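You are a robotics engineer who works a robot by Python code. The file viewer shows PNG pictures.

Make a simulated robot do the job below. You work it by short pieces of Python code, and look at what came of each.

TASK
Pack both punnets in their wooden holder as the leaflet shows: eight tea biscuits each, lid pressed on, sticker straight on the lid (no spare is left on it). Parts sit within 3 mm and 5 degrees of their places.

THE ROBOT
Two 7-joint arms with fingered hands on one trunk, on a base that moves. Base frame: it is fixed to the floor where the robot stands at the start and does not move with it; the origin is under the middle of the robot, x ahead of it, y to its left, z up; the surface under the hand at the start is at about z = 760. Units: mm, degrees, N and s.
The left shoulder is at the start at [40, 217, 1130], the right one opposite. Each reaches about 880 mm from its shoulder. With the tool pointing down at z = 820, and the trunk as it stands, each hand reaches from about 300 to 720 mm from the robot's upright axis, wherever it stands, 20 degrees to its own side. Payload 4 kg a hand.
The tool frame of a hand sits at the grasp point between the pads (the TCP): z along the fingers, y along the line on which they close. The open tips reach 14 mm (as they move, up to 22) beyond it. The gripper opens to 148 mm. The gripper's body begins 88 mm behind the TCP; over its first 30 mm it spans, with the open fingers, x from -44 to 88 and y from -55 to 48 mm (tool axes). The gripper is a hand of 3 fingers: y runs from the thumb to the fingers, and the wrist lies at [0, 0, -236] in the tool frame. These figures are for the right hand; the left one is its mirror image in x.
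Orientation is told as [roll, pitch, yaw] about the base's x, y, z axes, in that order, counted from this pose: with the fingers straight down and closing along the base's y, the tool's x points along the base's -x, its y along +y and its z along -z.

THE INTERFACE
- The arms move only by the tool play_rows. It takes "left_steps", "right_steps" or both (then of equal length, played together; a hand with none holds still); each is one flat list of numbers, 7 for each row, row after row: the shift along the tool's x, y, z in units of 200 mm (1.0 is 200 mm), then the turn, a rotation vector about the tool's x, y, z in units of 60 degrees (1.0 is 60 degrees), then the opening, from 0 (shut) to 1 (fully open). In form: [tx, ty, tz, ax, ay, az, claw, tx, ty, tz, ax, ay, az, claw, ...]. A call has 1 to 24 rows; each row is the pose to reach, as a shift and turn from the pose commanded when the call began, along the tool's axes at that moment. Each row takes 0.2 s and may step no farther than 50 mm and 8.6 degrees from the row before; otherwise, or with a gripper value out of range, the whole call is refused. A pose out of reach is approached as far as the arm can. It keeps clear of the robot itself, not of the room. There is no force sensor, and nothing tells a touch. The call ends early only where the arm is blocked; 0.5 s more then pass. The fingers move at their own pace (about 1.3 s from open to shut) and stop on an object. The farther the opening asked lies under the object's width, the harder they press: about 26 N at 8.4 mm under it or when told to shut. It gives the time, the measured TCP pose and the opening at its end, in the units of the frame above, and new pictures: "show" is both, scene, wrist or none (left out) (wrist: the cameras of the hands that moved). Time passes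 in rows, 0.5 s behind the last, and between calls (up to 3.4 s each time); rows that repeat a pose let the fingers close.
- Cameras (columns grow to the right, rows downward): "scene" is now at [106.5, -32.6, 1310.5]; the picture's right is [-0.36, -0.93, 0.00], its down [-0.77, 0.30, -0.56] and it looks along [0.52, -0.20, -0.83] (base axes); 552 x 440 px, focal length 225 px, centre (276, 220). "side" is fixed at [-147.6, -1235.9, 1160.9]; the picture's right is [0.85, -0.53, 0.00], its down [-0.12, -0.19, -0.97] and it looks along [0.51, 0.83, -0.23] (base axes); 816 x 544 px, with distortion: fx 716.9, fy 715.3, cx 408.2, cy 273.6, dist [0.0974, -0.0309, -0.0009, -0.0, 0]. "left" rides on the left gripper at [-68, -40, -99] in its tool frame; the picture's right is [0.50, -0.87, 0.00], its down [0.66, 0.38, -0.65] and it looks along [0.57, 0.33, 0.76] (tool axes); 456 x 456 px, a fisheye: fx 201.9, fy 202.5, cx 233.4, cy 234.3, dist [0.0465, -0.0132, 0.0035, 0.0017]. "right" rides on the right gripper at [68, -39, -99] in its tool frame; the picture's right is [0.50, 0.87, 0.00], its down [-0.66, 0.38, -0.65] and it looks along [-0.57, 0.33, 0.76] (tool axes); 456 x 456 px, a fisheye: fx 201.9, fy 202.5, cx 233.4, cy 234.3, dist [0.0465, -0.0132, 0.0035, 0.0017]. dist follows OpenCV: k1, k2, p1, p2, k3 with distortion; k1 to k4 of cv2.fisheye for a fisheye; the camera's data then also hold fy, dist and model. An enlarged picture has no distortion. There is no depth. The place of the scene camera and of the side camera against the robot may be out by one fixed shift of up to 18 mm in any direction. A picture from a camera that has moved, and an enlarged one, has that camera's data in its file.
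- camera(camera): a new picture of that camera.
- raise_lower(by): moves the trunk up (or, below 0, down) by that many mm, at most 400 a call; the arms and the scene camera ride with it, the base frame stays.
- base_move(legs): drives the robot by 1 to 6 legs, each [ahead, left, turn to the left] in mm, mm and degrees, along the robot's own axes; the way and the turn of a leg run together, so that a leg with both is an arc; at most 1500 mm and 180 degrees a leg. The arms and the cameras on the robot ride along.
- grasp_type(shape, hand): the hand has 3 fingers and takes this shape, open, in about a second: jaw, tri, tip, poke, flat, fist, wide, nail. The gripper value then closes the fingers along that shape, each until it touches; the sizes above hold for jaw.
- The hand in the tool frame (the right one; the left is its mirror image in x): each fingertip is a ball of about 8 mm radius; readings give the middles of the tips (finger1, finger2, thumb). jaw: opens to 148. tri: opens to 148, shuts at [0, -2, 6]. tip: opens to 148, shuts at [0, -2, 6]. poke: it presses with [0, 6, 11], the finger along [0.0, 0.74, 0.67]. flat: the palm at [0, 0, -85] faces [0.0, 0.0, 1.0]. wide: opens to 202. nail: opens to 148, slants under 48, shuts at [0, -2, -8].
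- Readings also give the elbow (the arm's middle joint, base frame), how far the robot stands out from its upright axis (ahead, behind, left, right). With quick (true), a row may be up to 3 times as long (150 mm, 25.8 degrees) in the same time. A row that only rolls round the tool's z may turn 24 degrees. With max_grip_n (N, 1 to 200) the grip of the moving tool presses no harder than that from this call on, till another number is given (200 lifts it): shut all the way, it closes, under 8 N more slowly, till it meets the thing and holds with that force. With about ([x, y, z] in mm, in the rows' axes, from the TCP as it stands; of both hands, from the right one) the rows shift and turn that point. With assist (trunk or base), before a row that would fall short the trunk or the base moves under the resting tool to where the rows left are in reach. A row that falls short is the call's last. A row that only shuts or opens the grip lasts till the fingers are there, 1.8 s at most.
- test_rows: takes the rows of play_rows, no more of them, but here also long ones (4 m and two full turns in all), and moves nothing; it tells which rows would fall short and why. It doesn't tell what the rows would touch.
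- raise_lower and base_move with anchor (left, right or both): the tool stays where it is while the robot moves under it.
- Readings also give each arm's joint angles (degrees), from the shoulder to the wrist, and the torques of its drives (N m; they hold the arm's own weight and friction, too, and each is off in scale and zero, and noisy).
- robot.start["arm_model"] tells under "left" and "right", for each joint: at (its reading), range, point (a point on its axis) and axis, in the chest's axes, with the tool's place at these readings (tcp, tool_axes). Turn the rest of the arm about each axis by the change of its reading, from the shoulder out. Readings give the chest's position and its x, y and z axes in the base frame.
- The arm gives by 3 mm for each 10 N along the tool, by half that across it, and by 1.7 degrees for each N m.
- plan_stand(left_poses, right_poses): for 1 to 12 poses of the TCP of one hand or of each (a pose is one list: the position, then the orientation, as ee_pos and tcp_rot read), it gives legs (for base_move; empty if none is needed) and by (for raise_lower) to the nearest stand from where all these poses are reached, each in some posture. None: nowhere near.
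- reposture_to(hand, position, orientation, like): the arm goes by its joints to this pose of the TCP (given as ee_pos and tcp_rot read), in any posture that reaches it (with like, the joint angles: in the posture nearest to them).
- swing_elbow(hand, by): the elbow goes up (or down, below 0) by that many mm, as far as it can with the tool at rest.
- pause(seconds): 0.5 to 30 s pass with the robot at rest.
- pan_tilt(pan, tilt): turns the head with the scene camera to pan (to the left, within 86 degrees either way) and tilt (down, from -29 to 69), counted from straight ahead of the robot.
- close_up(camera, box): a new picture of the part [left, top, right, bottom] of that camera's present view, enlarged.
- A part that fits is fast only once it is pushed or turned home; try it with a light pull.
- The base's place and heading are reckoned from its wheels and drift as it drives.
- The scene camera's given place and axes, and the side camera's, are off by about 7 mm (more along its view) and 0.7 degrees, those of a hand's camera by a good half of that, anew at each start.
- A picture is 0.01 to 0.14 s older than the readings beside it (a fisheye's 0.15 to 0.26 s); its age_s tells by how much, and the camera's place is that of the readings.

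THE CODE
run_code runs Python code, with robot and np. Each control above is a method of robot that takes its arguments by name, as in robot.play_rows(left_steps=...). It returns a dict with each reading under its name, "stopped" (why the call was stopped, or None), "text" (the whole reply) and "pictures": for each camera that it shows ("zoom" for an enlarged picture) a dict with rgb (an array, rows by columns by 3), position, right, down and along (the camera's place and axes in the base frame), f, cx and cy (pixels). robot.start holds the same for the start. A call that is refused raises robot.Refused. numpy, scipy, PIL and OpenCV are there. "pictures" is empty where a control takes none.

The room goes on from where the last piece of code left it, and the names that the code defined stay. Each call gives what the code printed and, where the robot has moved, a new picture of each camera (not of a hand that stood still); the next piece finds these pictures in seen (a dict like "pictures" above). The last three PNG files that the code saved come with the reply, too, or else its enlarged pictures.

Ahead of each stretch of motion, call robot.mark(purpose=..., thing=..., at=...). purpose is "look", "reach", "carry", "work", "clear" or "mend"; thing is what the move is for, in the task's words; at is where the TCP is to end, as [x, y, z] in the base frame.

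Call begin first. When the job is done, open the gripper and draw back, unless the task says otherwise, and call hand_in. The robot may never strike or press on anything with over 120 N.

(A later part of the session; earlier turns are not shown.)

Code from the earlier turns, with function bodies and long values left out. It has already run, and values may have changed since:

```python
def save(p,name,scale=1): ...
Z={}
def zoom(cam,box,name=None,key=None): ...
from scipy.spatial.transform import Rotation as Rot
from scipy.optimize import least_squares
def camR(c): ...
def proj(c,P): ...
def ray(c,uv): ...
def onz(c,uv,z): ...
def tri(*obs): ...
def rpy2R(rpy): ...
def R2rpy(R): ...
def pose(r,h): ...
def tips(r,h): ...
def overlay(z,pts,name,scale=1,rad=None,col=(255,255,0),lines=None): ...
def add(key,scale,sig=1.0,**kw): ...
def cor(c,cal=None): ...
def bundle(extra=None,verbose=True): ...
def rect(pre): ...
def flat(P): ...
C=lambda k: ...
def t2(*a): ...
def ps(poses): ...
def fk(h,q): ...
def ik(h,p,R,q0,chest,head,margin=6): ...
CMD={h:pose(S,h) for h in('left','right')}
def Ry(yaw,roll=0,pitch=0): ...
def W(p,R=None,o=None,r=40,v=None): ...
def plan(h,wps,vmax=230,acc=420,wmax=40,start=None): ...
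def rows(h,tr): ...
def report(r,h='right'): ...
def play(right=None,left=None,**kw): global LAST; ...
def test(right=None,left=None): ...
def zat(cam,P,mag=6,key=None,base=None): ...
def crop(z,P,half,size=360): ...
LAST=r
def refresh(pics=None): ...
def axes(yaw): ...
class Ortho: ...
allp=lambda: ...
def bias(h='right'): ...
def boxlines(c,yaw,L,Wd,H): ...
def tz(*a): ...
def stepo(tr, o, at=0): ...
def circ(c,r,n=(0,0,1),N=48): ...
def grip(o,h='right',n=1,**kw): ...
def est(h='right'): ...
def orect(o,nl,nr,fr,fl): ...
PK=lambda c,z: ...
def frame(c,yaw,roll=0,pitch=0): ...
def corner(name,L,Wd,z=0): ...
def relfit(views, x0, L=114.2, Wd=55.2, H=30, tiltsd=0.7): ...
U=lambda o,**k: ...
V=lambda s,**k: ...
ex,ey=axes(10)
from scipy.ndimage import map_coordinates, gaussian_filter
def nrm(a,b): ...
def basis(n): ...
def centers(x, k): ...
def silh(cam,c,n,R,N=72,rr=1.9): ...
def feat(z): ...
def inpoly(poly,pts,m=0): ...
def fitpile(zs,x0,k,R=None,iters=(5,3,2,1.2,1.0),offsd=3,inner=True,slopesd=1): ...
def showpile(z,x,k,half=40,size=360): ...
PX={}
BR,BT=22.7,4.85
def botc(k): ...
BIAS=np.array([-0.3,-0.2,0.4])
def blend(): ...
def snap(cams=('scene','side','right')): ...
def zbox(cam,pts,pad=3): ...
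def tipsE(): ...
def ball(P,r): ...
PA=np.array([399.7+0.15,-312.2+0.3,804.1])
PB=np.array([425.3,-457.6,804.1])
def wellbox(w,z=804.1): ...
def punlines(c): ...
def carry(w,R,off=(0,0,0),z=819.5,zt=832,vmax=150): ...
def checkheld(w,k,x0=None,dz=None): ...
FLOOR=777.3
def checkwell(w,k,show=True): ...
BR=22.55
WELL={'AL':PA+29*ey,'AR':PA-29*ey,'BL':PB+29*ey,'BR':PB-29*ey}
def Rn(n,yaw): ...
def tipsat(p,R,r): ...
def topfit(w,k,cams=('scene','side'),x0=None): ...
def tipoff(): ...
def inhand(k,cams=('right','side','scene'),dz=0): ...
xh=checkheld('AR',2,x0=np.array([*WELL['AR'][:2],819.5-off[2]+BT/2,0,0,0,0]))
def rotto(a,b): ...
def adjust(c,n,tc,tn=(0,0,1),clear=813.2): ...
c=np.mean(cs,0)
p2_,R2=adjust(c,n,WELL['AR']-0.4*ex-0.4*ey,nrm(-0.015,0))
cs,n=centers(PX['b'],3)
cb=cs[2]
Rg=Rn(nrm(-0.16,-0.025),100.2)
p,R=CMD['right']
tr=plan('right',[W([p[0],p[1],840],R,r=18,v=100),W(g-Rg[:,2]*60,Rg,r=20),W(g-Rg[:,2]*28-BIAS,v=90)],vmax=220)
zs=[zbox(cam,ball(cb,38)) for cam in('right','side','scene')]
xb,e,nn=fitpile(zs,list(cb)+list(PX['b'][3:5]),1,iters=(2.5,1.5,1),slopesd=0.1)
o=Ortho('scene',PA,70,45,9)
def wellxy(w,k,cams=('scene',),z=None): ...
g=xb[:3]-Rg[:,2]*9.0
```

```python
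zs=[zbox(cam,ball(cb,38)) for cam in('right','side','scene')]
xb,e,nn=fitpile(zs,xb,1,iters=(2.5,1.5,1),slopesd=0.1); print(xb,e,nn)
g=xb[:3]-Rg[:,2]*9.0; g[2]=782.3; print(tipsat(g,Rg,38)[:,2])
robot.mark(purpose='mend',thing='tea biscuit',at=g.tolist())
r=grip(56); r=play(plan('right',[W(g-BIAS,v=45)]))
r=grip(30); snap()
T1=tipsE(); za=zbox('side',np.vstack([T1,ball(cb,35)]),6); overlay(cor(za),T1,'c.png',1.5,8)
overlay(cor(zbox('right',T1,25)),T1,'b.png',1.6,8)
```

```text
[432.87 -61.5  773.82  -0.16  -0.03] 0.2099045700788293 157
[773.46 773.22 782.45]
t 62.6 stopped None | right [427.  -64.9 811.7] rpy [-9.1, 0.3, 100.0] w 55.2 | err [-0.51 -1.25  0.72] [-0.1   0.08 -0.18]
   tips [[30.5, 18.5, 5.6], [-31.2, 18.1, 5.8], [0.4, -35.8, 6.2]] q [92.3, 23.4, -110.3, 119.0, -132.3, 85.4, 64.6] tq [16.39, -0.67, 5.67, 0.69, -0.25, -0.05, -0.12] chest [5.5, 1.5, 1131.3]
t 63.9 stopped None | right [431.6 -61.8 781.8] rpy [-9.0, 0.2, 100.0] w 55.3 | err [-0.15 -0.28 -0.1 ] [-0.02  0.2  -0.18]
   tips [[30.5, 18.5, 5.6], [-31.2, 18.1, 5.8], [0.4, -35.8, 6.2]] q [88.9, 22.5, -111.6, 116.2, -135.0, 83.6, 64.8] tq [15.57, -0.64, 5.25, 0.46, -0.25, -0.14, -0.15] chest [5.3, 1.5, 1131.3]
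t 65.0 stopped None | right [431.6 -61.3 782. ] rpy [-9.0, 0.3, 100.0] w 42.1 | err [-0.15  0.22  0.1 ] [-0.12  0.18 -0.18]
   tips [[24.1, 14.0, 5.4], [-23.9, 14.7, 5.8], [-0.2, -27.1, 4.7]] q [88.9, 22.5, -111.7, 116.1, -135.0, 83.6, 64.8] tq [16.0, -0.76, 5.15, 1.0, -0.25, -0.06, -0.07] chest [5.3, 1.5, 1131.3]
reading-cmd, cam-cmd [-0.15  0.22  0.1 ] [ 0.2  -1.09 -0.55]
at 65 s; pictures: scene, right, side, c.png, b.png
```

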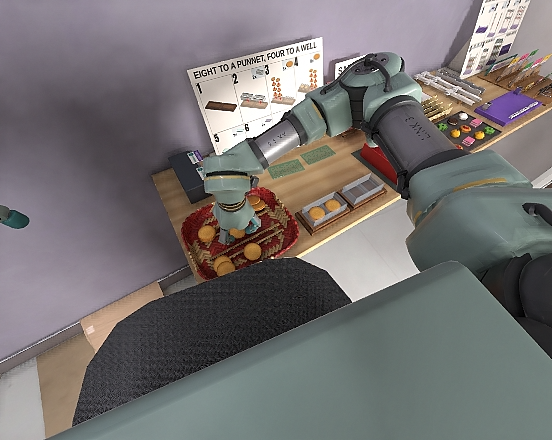

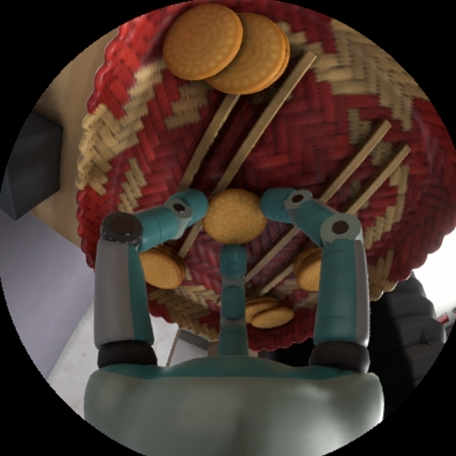

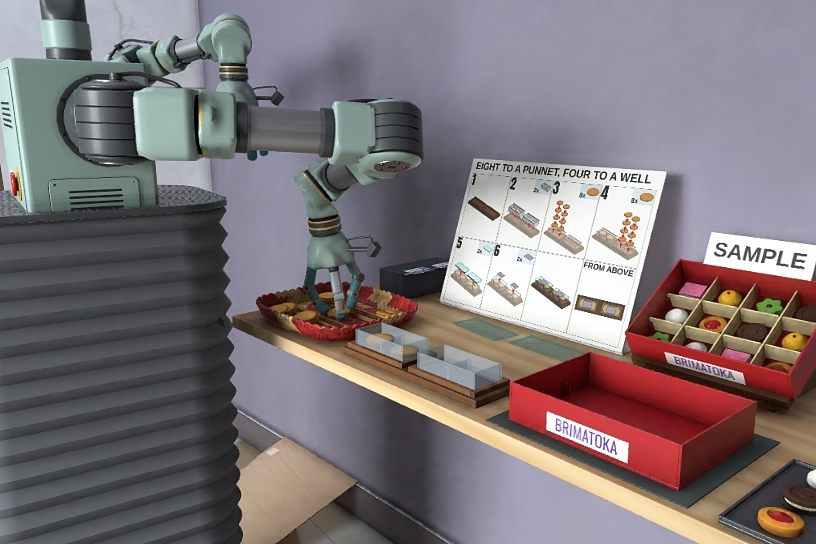

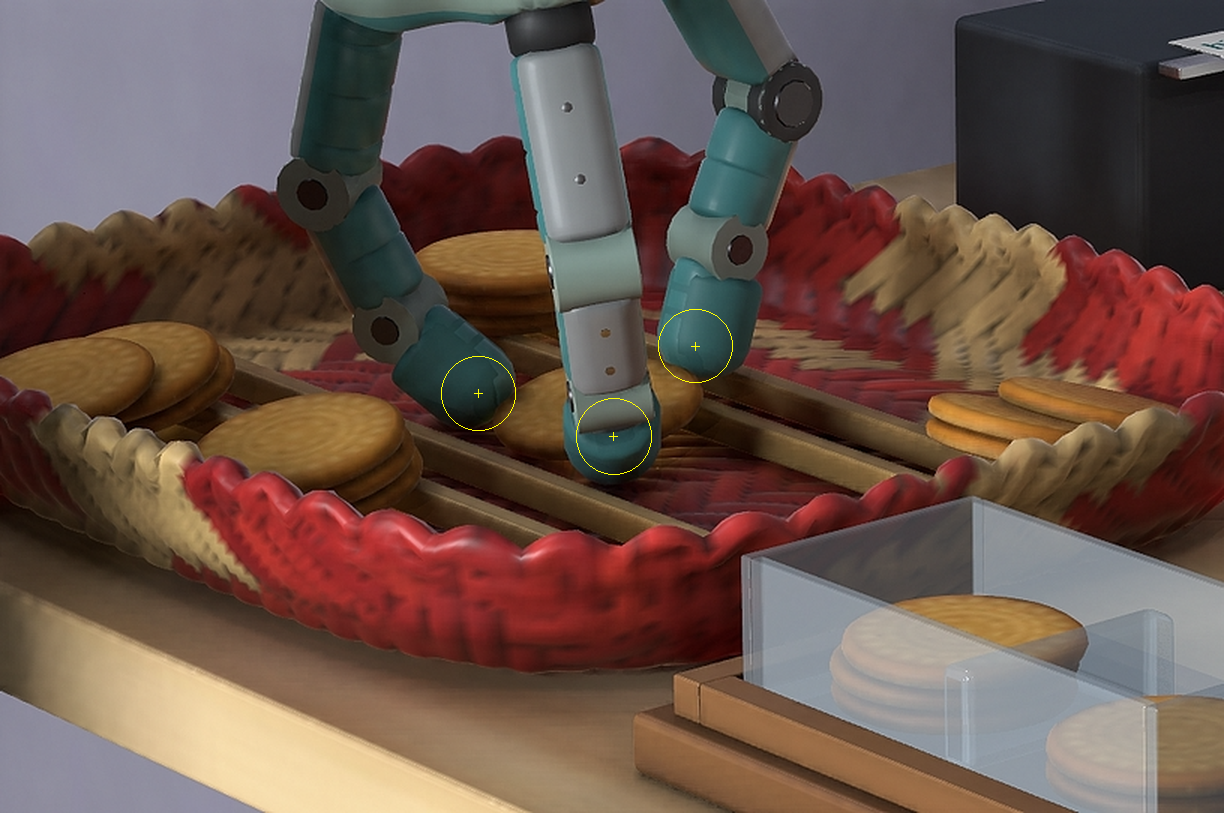

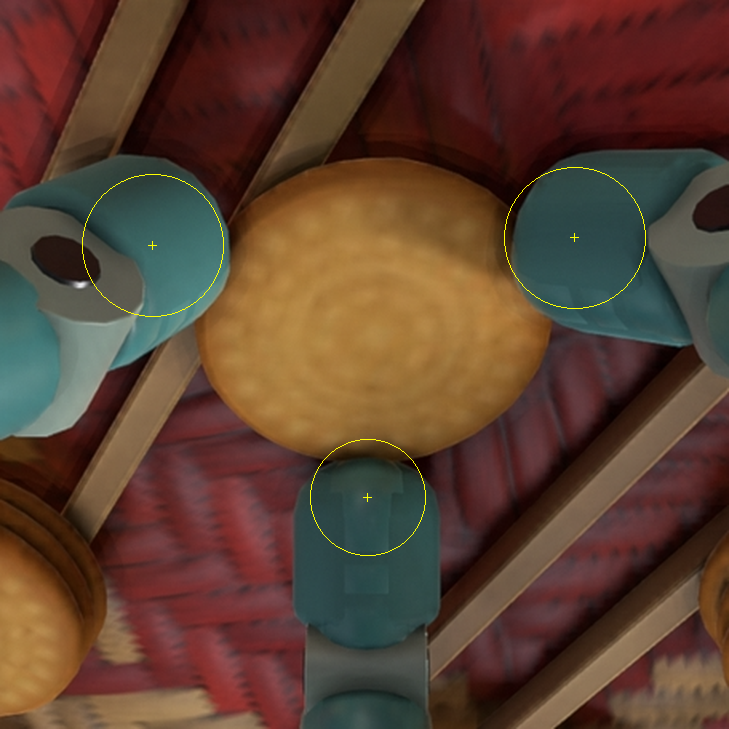

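```python
robot.mark(purpose='carry',thing='tea biscuit',at=[WELL['AL'][0],WELL['AL'][1],820])
r=play(plan('right',[W(g-Rg[:,2]*24-BIAS,v=40)])); snap()
off,nt=inhand(1,dz=3)
```

```text
t 66.5 stopped None | right [428.6 -62.5 805.6] rpy [-9.1, 0.3, 100.0] w 28.9 | err [ 0.64 -0.38  0.01] [-0.1   0.08 -0.18]
   tips [[16.5, 8.3, 4.1], [-16.1, 8.6, 3.9], [0.3, -18.7, 4.4]] q [91.4, 22.8, -111.2, 118.2, -133.0, 84.4, 65.3] tq [16.83, 0.22, 5.69, 0.59, -0.18, -0.05, -0.14] chest [5.6, 3.3, 1135.5]
reading-cmd, cam-cmd [ 0.64 -0.38  0.01] [-1.11 -0.94  0.23]
tips say [ 0.13 -0.23  4.13] pictures say [array([-1.59, -0.12,  9.55])] normal [-0.08 -0.16 -0.98] 0.3 26
at 66 s; pictures: scene, right, side, h.png
```

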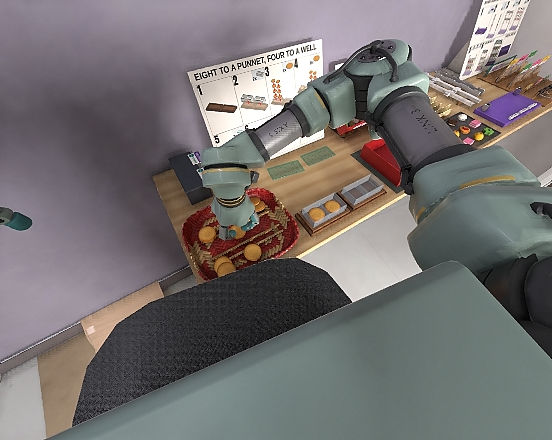

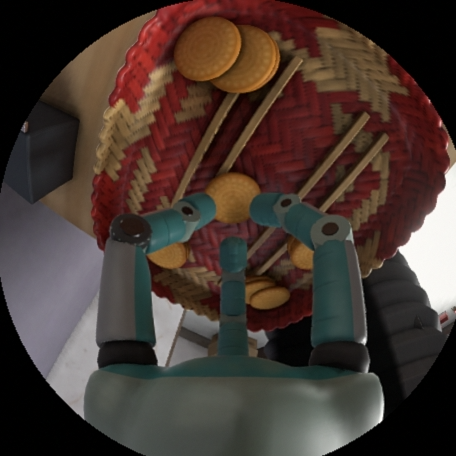

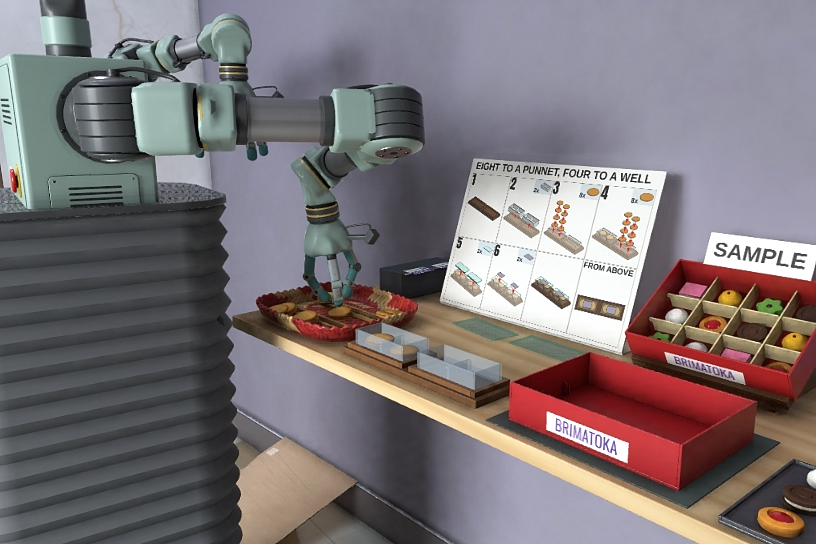

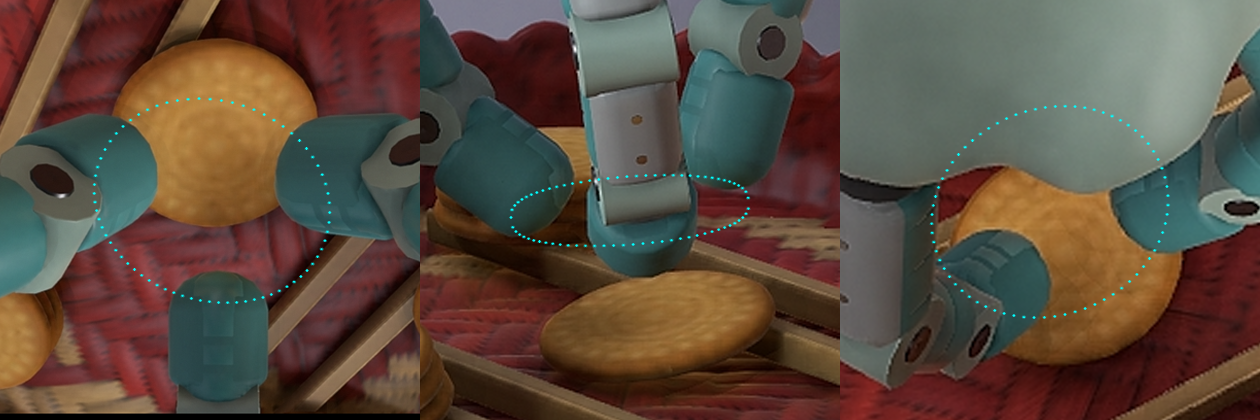

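```python
r=grip(53); snap()
zs=[zbox(cam,ball(cb,38)) for cam in('right','side','scene')]
xb,e,nn=fitpile(zs,xb,1,iters=(2.5,1.5,1),slopesd=0.1); print(xb,e,nn)
Rg=Rn(nrm(-0.14,-0.025),100.2); g=np.array([xb[0],xb[1],772.5])-Rg[:,2]*7.3; print(g,tipsat(g,Rg,34.5)[:,2])
robot.mark(purpose='mend',thing='tea biscuit',at=g.tolist())
r=play(plan('right',[W(g-BIAS,Rg,v=40)])); snap()
T1=tipsE(); print(T1); za=zbox('side',np.vstack([T1,ball(cb,35)]),6); overlay(cor(za),T1,'a.png',1.5,8)
r=grip(34); snap()
T1=tipsE(); print(T1); za=zbox('side',np.vstack([T1,ball(cb,35)]),6); overlay(cor(za),T1,'c.png',1.5,8)
overlay(cor(zbox('right',T1,25)),T1,'b.png',1.6,8)
```

```text
t 67.2 stopped None | right [428.8 -62.6 805.6] rpy [-9.1, 0.3, 100.0] w 52.0 | err [ 0.84 -0.48  0.01] [-0.1   0.08 -0.18]
   tips [[30.0, 16.5, 6.0], [-29.9, 17.2, 5.9], [-0.2, -34.1, 6.2]] q [91.4, 22.8, -111.2, 118.2, -133.0, 84.4, 65.3] tq [16.34, -0.41, 5.76, 0.81, -0.22, -0.06, -0.09] chest [5.7, 3.3, 1135.5]
reading-cmd, cam-cmd [ 0.84 -0.48  0.01] [-0.89 -1.04  0.22]
[432.72 -61.99 773.56  -0.17  -0.  ] 0.26528534198275455 185
[431.7  -62.17 779.73] [771.36 771.35 778.64]
t 68.6 stopped None | right [432.4 -62.8 781.3] rpy [-8.0, -0.1, 100.1] w 52.6 | err [ 0.4  -0.83  1.97] [ 0.09  0.11 -0.1 ]
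   tips [[30.0, 16.5, 6.0], [-29.9, 17.2, 5.9], [-0.2, -34.1, 6.2]] q [88.5, 22.5, -111.9, 114.8, -133.4, 82.4, 63.7] tq [14.62, -0.9, 4.16, 0.17, -0.35, -0.19, -0.13] chest [4.0, 1.5, 1136.7]
reading-cmd, cam-cmd [ 0.4  -0.83  1.97] [ 0.95 -0.95  3.35]
[[422.35 -94.86 772.91]
 [411.13 -36.02 773.06]
 [466.4  -56.34 779.82]]
t 69.8 stopped None | right [431.8 -62.3 781.7] rpy [-8.0, 0.0, 100.2] w 41.7 | err [-0.2  -0.33  2.37] [-0.01  0.09  0.  ]
   tips [[26.3, 15.3, 4.8], [-24.0, 14.6, 5.6], [-0.2, -25.7, 4.8]] q [88.4, 22.5, -112.0, 115.0, -133.7, 82.4, 63.9] tq [15.0, 0.31, 4.59, 1.22, -0.24, -0.04, -0.04] chest [5.1, 2.2, 1134.7]
reading-cmd, cam-cmd [-0.2  -0.33  2.37] [-0.13  0.25  2.12]
[[422.2  -90.51 774.03]
 [414.08 -40.86 773.38]
 [457.46 -57.24 779.79]]
at 70 s; pictures: scene, right, side, a.png, c.png, b.png
```

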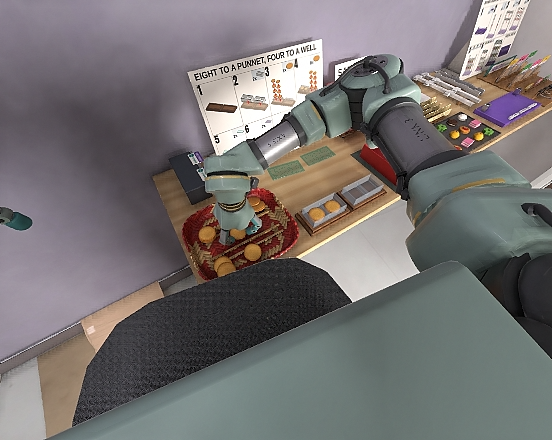

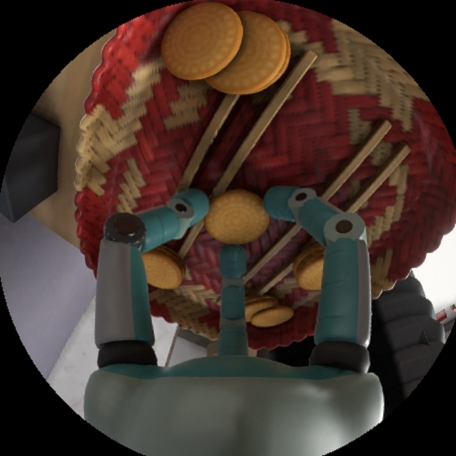

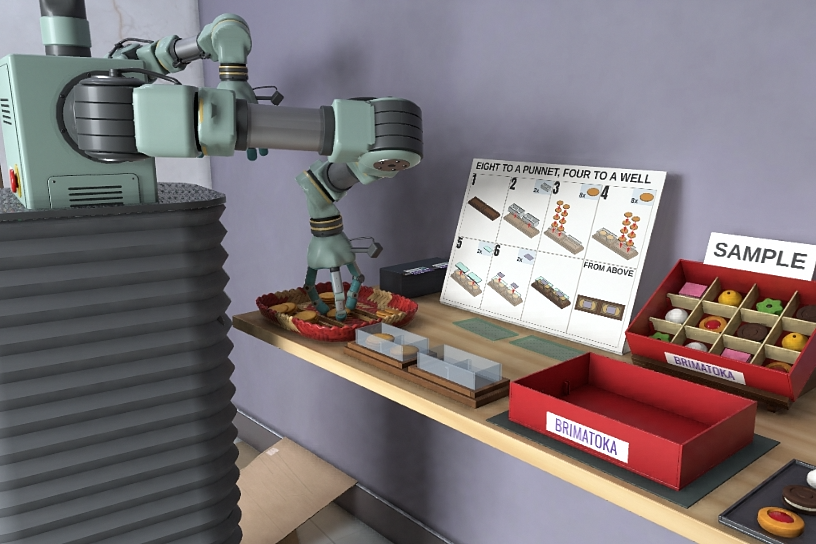

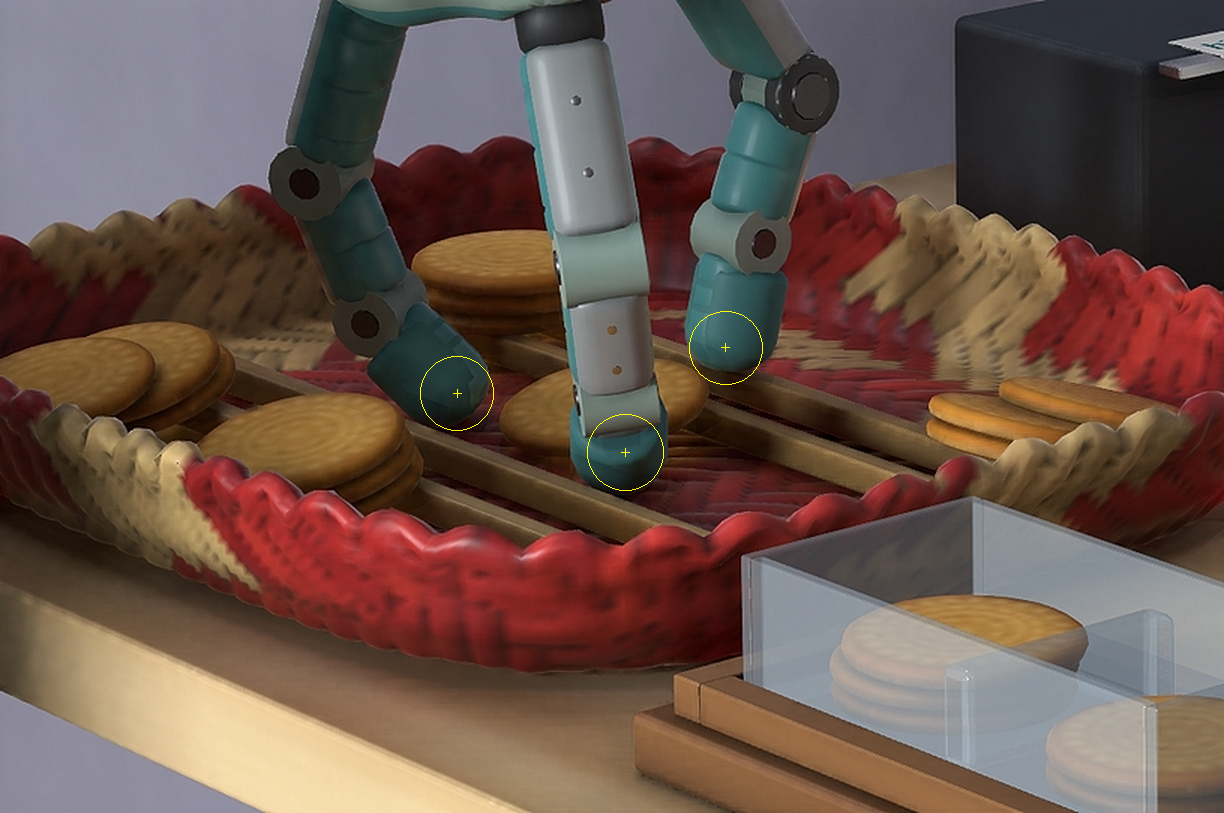

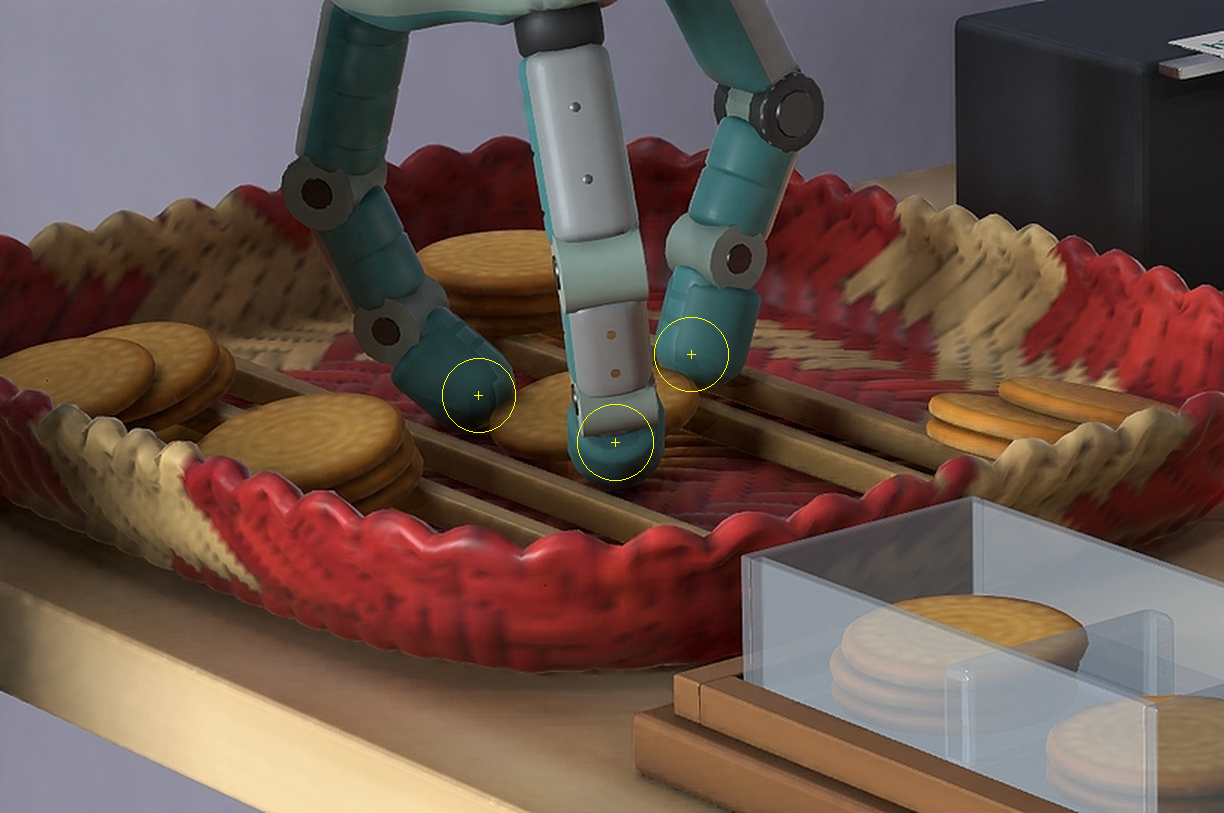

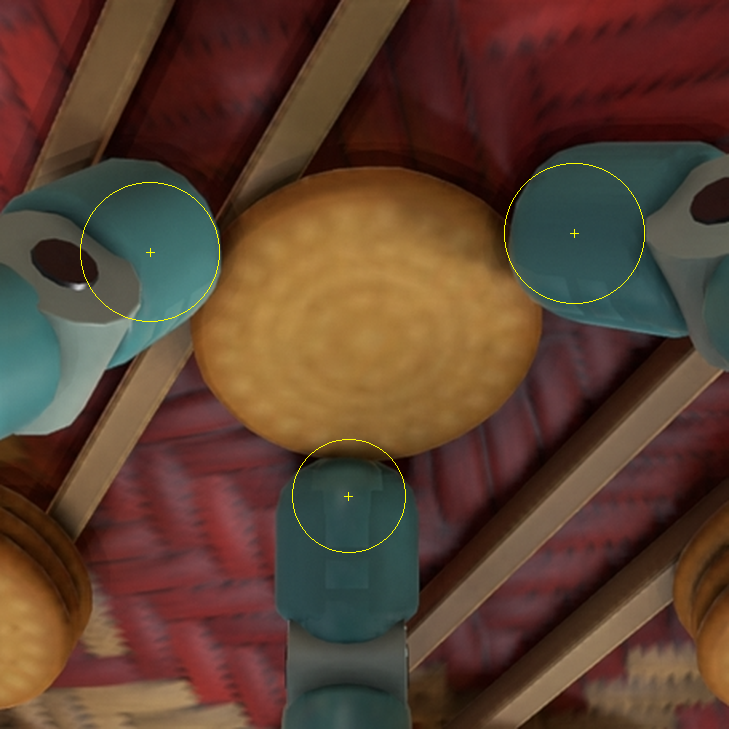

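```python
robot.mark(purpose='carry',thing='tea biscuit',at=[WELL['AL'][0],WELL['AL'][1],820])
r=play(plan('right',[W(g-Rg[:,2]*8-BIAS,v=15,r=0),W(g-Rg[:,2]*22-BIAS,v=35)])); snap()
off,nt=inhand(1,dz=3)
```

```text
t 71.5 stopped None | right [428.8 -62.1 800.7] rpy [-8.0, -0.2, 100.1] w 35.8 | err [-0.15  0.41 -0.41] [ 0.19  0.13 -0.1 ]
   tips [[21.5, 11.7, 5.3], [-20.8, 12.4, 4.4], [-0.2, -21.0, 4.9]] q [90.6, 23.0, -110.9, 117.0, -132.1, 84.0, 63.8] tq [17.01, 0.03, 5.98, 1.17, -0.12, 0.02, -0.16] chest [5.2, 2.1, 1134.7]
reading-cmd, cam-cmd [-0.15  0.41 -0.41] [-0.27  0.28 -0.73]
tips say [0.15 2.23 4.87] pictures say [array([ 0.59,  1.41, 12.66])] normal [ 0.01 -0.02 -1.  ] 0.27 108
at 71 s; pictures: scene, right, side, h.png
```

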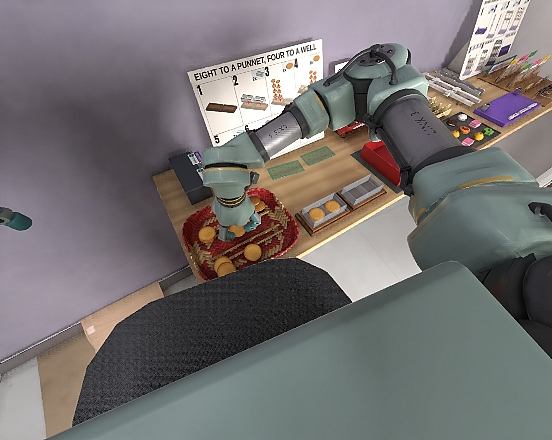

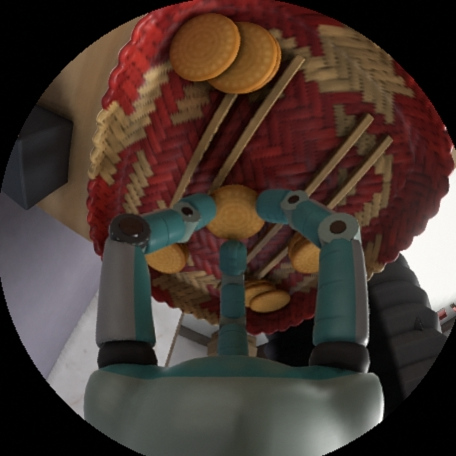

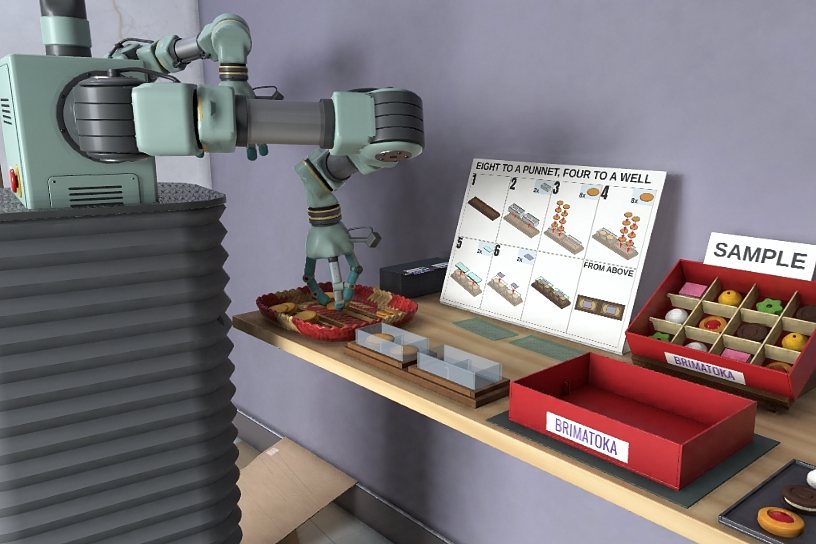

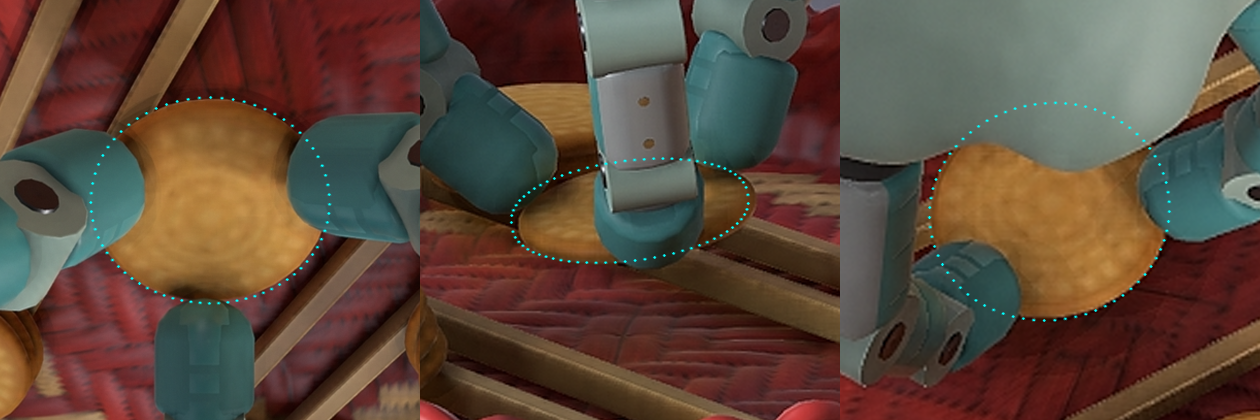

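```python
Rt=Ry(100); p=CMD['right'][0]; t=WELL['AL']-Rt@np.array([0.4,1.7,0])+0.3*ey; t[2]=820
tr=plan('right',[W([p[0],p[1]-5,828],r=16,v=45),W([t[0],t[1],828]-BIAS,Rt,r=10),W(t-BIAS,v=40)],vmax=110,acc=160); print(len(tr))
r=play(tr); snap()
xh=checkheld('AL',1,x0=np.array([*WELL['AL'][:2],807,0,0]))
```

```text
17
t 75.2 stopped None | right [ 396.6 -282.9  820.4] rpy [0.0, 0.3, 100.2] w 35.8 | err [-0.07 -0.74  0.8 ] [-0.3  -0.05  0.2 ]
   tips [[21.5, 11.7, 5.3], [-20.8, 12.4, 4.4], [-0.2, -21.0, 4.9]] q [99.4, 56.8, -118.7, 123.2, -121.4, 83.0, 32.4] tq [12.45, -1.36, 5.22, 0.67, -0.19, -0.12, -0.06] chest [4.3, 0.1, 1135.0]
reading-cmd, cam-cmd [-0.07 -0.74  0.8 ] [ 0.15 -0.62  0.66]
  off well 0.8 -0.2 z 807.7
  tilt [0.22 2.66] fit 0.18 115 in hand [ -0.99  -0.71 -12.52]
at 75 s; pictures: scene, right, side, a.png, b.png
```

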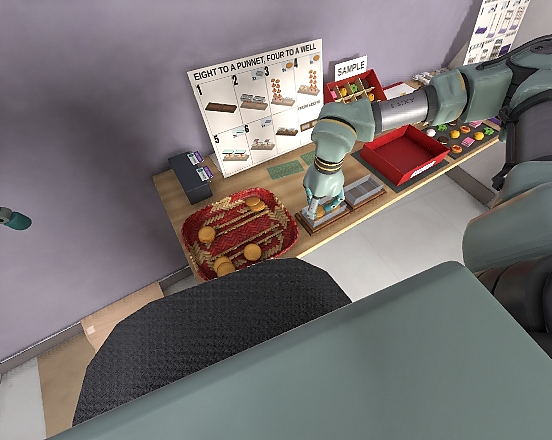

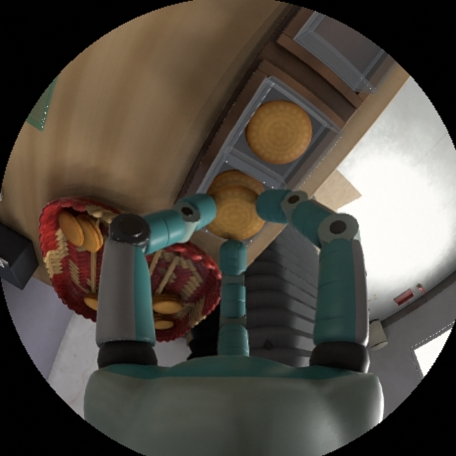

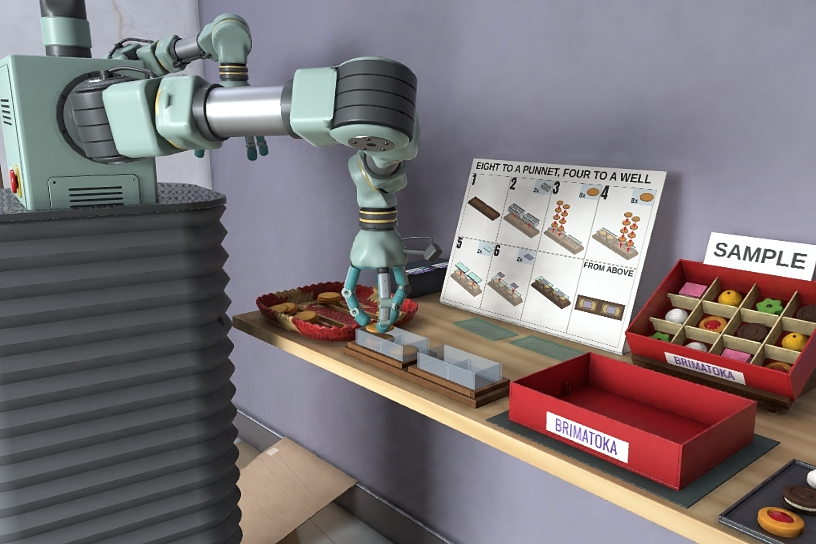

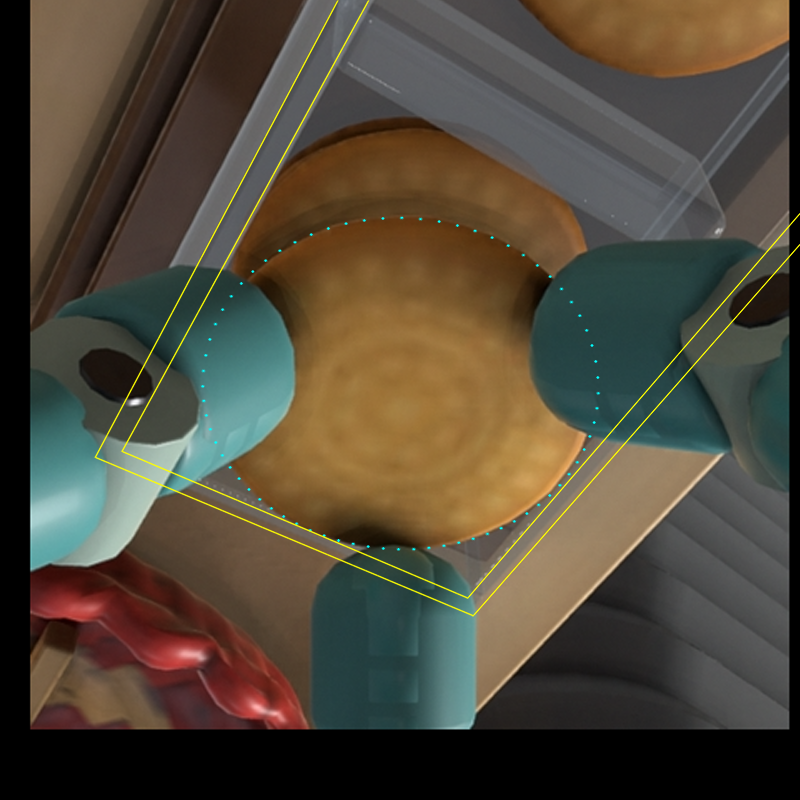

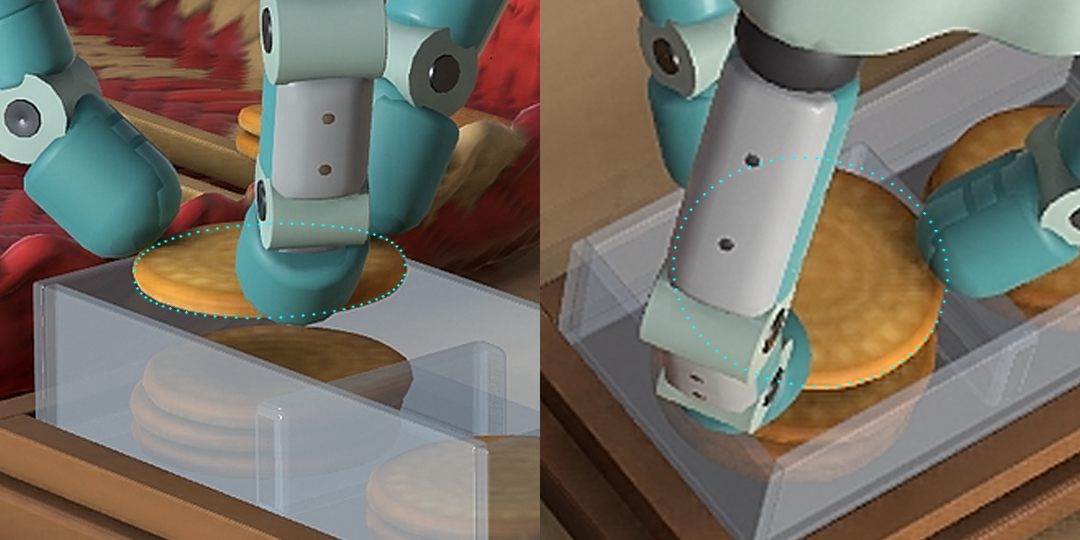

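```python
p,R=CMD['right']; q=p-0.9*ex+0.2*ey-[0,0,1.2]
robot.mark(purpose='clear',thing='tea biscuit',at=q.tolist())
r=play([(q,R,34),(q,R,34)]); r=grip(58)
cs,n=centers(PX['e'],3); Rg=Rn(nrm(-0.19,-0.03),100.2); g=cs[1]-Rg[:,2]*6.6; print(cs,g,tipsat(g,Rg,37)[:,2])
robot.mark(purpose='reach',thing='tea biscuits',at=g.tolist())
tr=plan('right',[W([q[0],q[1],838],R,r=18,v=100),W(g-Rg[:,2]*58,Rg,r=20),W(g-Rg[:,2]*32-BIAS,v=90)],vmax=220); test(tr+[(g,Rg,58)])
```

```text
t 75.8 stopped None | right [ 396.3 -283.4  818.2] rpy [0.0, 0.3, 100.2] w 35.8 | err [ 0.55 -1.28 -0.2 ] [-0.3  -0.05  0.2 ]
   tips [[21.5, 11.7, 5.3], [-20.8, 12.4, 4.4], [-0.2, -21.0, 4.9]] q [99.1, 56.8, -118.7, 123.2, -121.7, 82.8, 32.6] tq [12.55, -1.42, 5.3, 0.87, -0.18, -0.1, -0.04] chest [4.3, 0.1, 1135.0]
t 76.8 stopped None | right [ 396.  -283.4  818.2] rpy [0.0, 0.3, 100.2] w 57.7 | err [ 0.25 -1.28 -0.2 ] [-0.3  -0.05  0.2 ]
   tips [[31.6, 18.6, 6.0], [-31.4, 18.2, 5.9], [-0.2, -37.7, 5.8]] q [99.1, 56.8, -118.7, 123.2, -121.7, 82.8, 32.6] tq [12.55, -1.86, 5.39, 0.75, -0.15, -0.06, -0.06] chest [4.2, 0.1, 1135.0]
[array([353.64, -80.13, 780.95]), array([355.44, -80.67, 776.37]), array([357.25, -80.66, 771.81])] [354.21 -80.87 782.85] [773.59 773.33 783.94]
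11 rows: every row is in reach
right fingertips at the last pose, as now bent (base frame): [[343.0, -116.0, 773.0], [331.0, -53.0, 773.0], [391.0, -75.0, 784.0]]
at 77 s; pictures: scene, right, side
```

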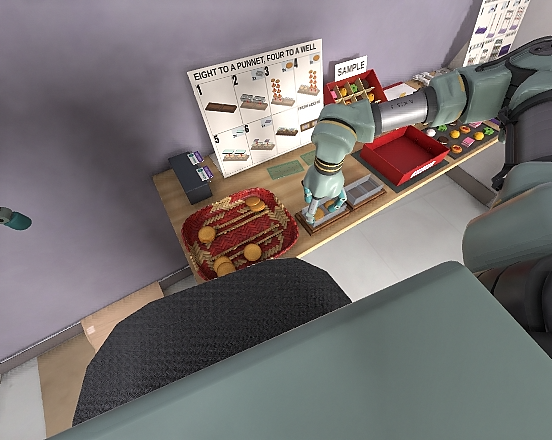

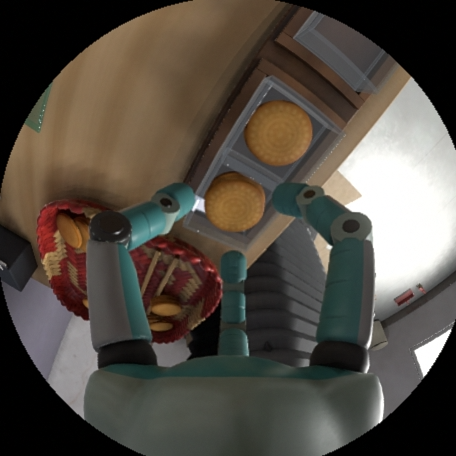

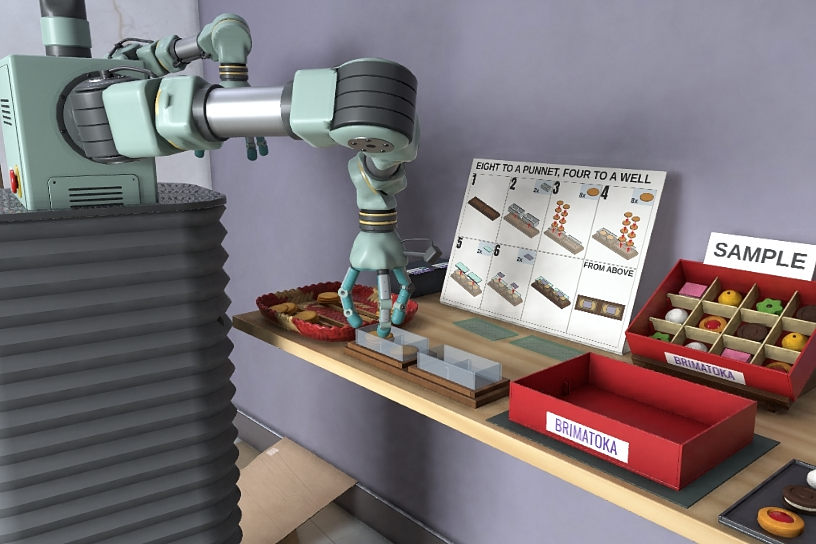

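```python
r=play(tr); snap()
zr=zbox('right',ball(cs[1],36)); Z['h_e']=zr
xr,e,nn=fitpile([zr,Z['p_e_scene'],Z['p_e_side'],Z['p_e_left']],PX['e'],3,iters=(2.5,1.5,1)); print(PX['e'],xr,e,nn)
save(showpile(zr,xr,3,42,600),'a.png')
save(np.hstack([wellxy('AL',4),wellxy('AR',2)]),'w.png')
za=zbox('side',np.vstack(boxlines([PA[0],PA[1],810],10,125,65,40)),3); save(za,'c.png',1.3)
```

```text
t 79.3 stopped None | right [348.6 -82.2 814.1] rpy [-10.5, 0.4, 100.1] w 57.6 | err [ 0.06 -0.59  0.23] [-0.23  0.35 -0.08]
   tips [[31.6, 18.6, 6.0], [-31.4, 18.2, 5.9], [-0.2, -37.7, 5.8]] q [91.2, 24.6, -112.3, 136.7, -143.8, 92.8, 78.8] tq [14.37, -0.71, 4.71, 1.29, -0.32, -0.12, -0.14] chest [4.1, 1.5, 1134.2]
reading-cmd, cam-cmd [ 0.06 -0.59  0.23] [-0.15  0.02  1.13]
[353.64 -80.13 780.95  -0.23  -0.03   0.71  -0.71   1.45  -0.85] [353.76 -79.75 781.77  -0.21   0.01   0.14  -1.34   1.03  -0.43] 0.1896511943610257 249
well AL biscuit 4 offset -1.4 0.9 rms 0.23 38
well AR biscuit 2 offset -0.5 -2.1 rms 0.24 34
at 79 s; pictures: scene, right, side, a.png, w.png, c.png
```

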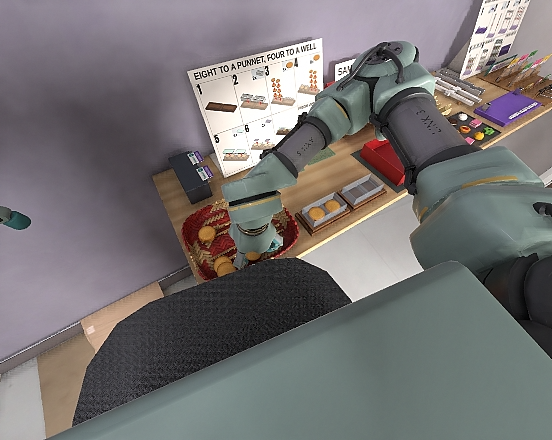

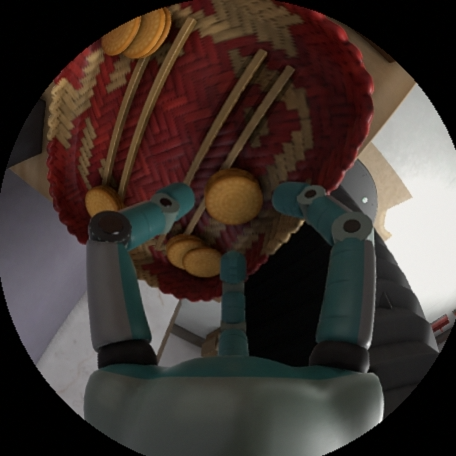

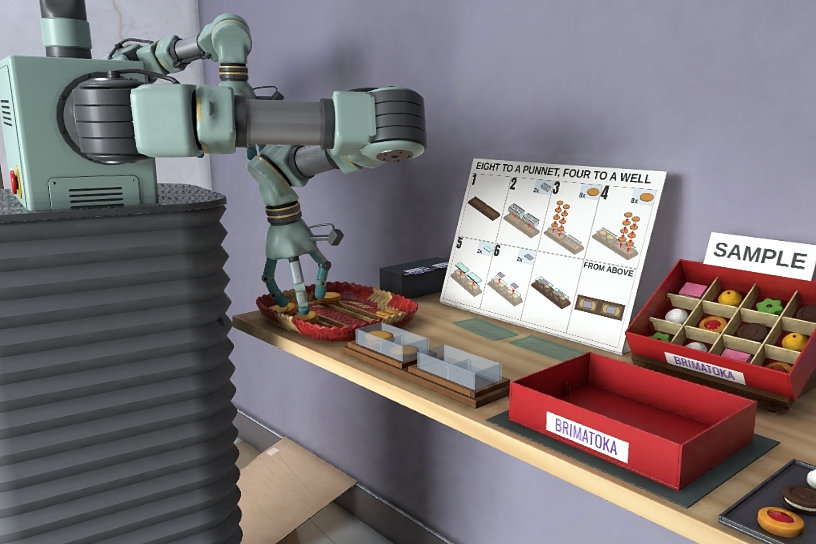

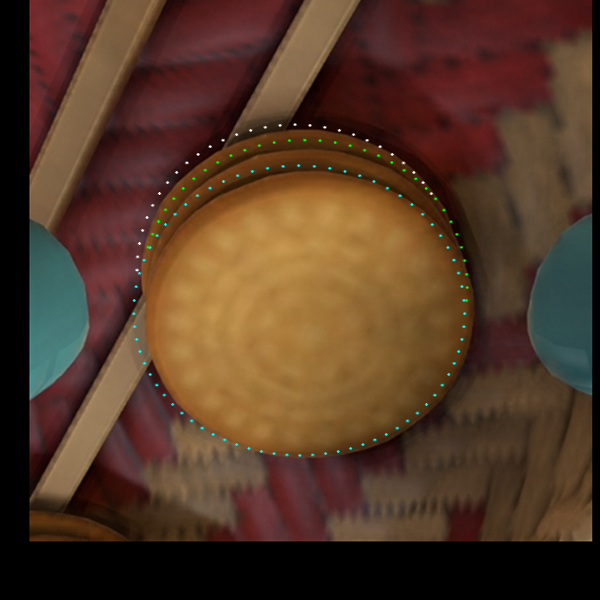

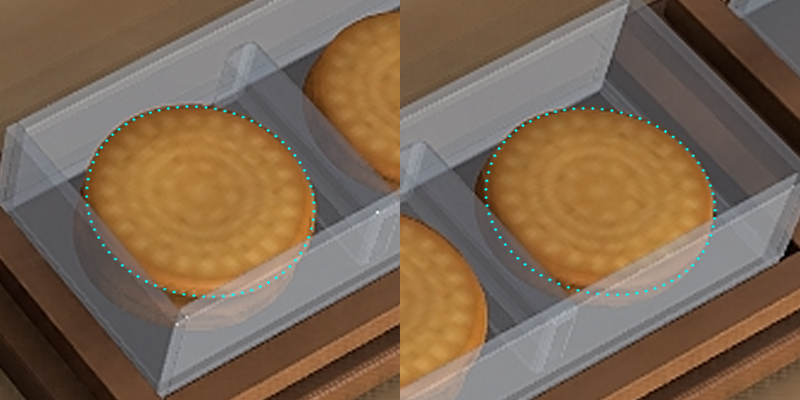

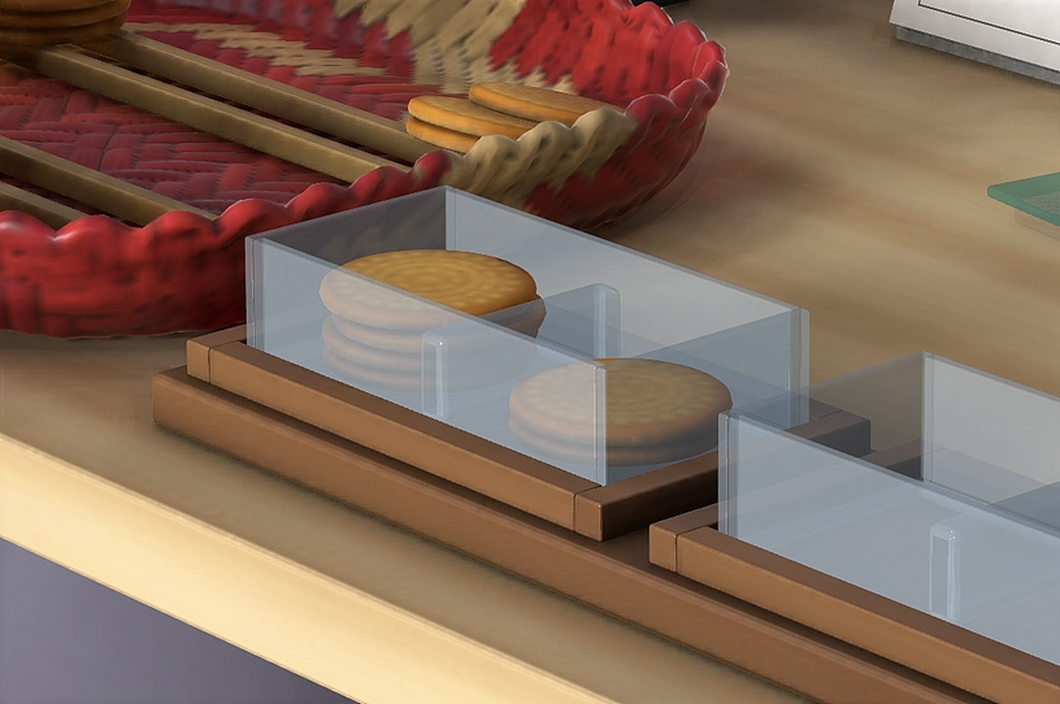

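```python
c=np.array([354.9,-81.1,776.6]); g=c-Rg[:,2]*6.9; print(g,tipsat(g,Rg,37)[:,2],tipsat(g,Rg,28.5)[:,2])
r=play(plan('right',[W(g-BIAS,v=50)]))
r=grip(39); 
robot.mark(purpose='carry',thing='tea biscuits',at=[WELL['AR'][0],WELL['AR'][1],820])
r=play(plan('right',[W(g-Rg[:,2]*30-BIAS,v=50)])); snap()
off,nt=inhand(2)
```

```text
[353.61 -81.3  783.38] [774.12 773.86 784.47] [774.89 774.69 782.87]
t 80.6 stopped None | right [352.9 -81.1 784.1] rpy [-10.5, 0.4, 100.1] w 57.6 | err [-1.01  0.    1.12] [-0.23  0.35 -0.08]
   tips [[31.6, 18.6, 6.0], [-31.4, 18.2, 5.9], [-0.2, -37.7, 5.8]] q [87.4, 24.3, -114.7, 133.7, -147.9, 91.1, 78.5] tq [14.12, 0.32, 4.58, 1.81, -0.26, -0.08, -0.1] chest [4.1, 1.6, 1134.3]
t 81.9 stopped None | right [352.7 -82.  782.4] rpy [-10.5, 0.4, 100.1] w 43.1 | err [-1.21 -0.9  -0.58] [-0.23  0.35 -0.08]
   tips [[24.7, 14.0, 4.7], [-24.8, 13.7, 5.8], [0.2, -29.2, 5.0]] q [87.3, 24.3, -114.7, 133.7, -148.0, 91.1, 78.5] tq [14.98, -0.71, 4.91, 1.98, -0.23, -0.04, -0.11] chest [4.1, 1.5, 1134.2]
t 83.1 stopped None | right [346.7 -83.2 812.2] rpy [-10.5, 0.4, 100.0] w 42.7 | err [-1.62 -1.21 -0.24] [-0.23  0.35 -0.18]
   tips [[24.8, 14.0, 6.2], [-24.8, 13.7, 5.8], [0.1, -29.0, 5.8]] q [91.5, 24.4, -112.8, 137.0, -143.8, 92.3, 79.5] tq [15.26, -0.2, 5.08, 1.82, -0.16, 0.05, -0.1] chest [4.7, 0.9, 1131.0]
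reading-cmd, cam-cmd [-1.62 -1.21 -0.24] [-1.86  0.26 -0.  ]
tips say [ 0.08 -0.4   5.93] pictures say [array([ 1.48,  0.3 , -0.01]), array([-0.43,  1.44,  4.76])] normal [ 0.02 -0.04 -1.  ] 0.11 97
at 83 s; pictures: scene, right, side, h.png
```

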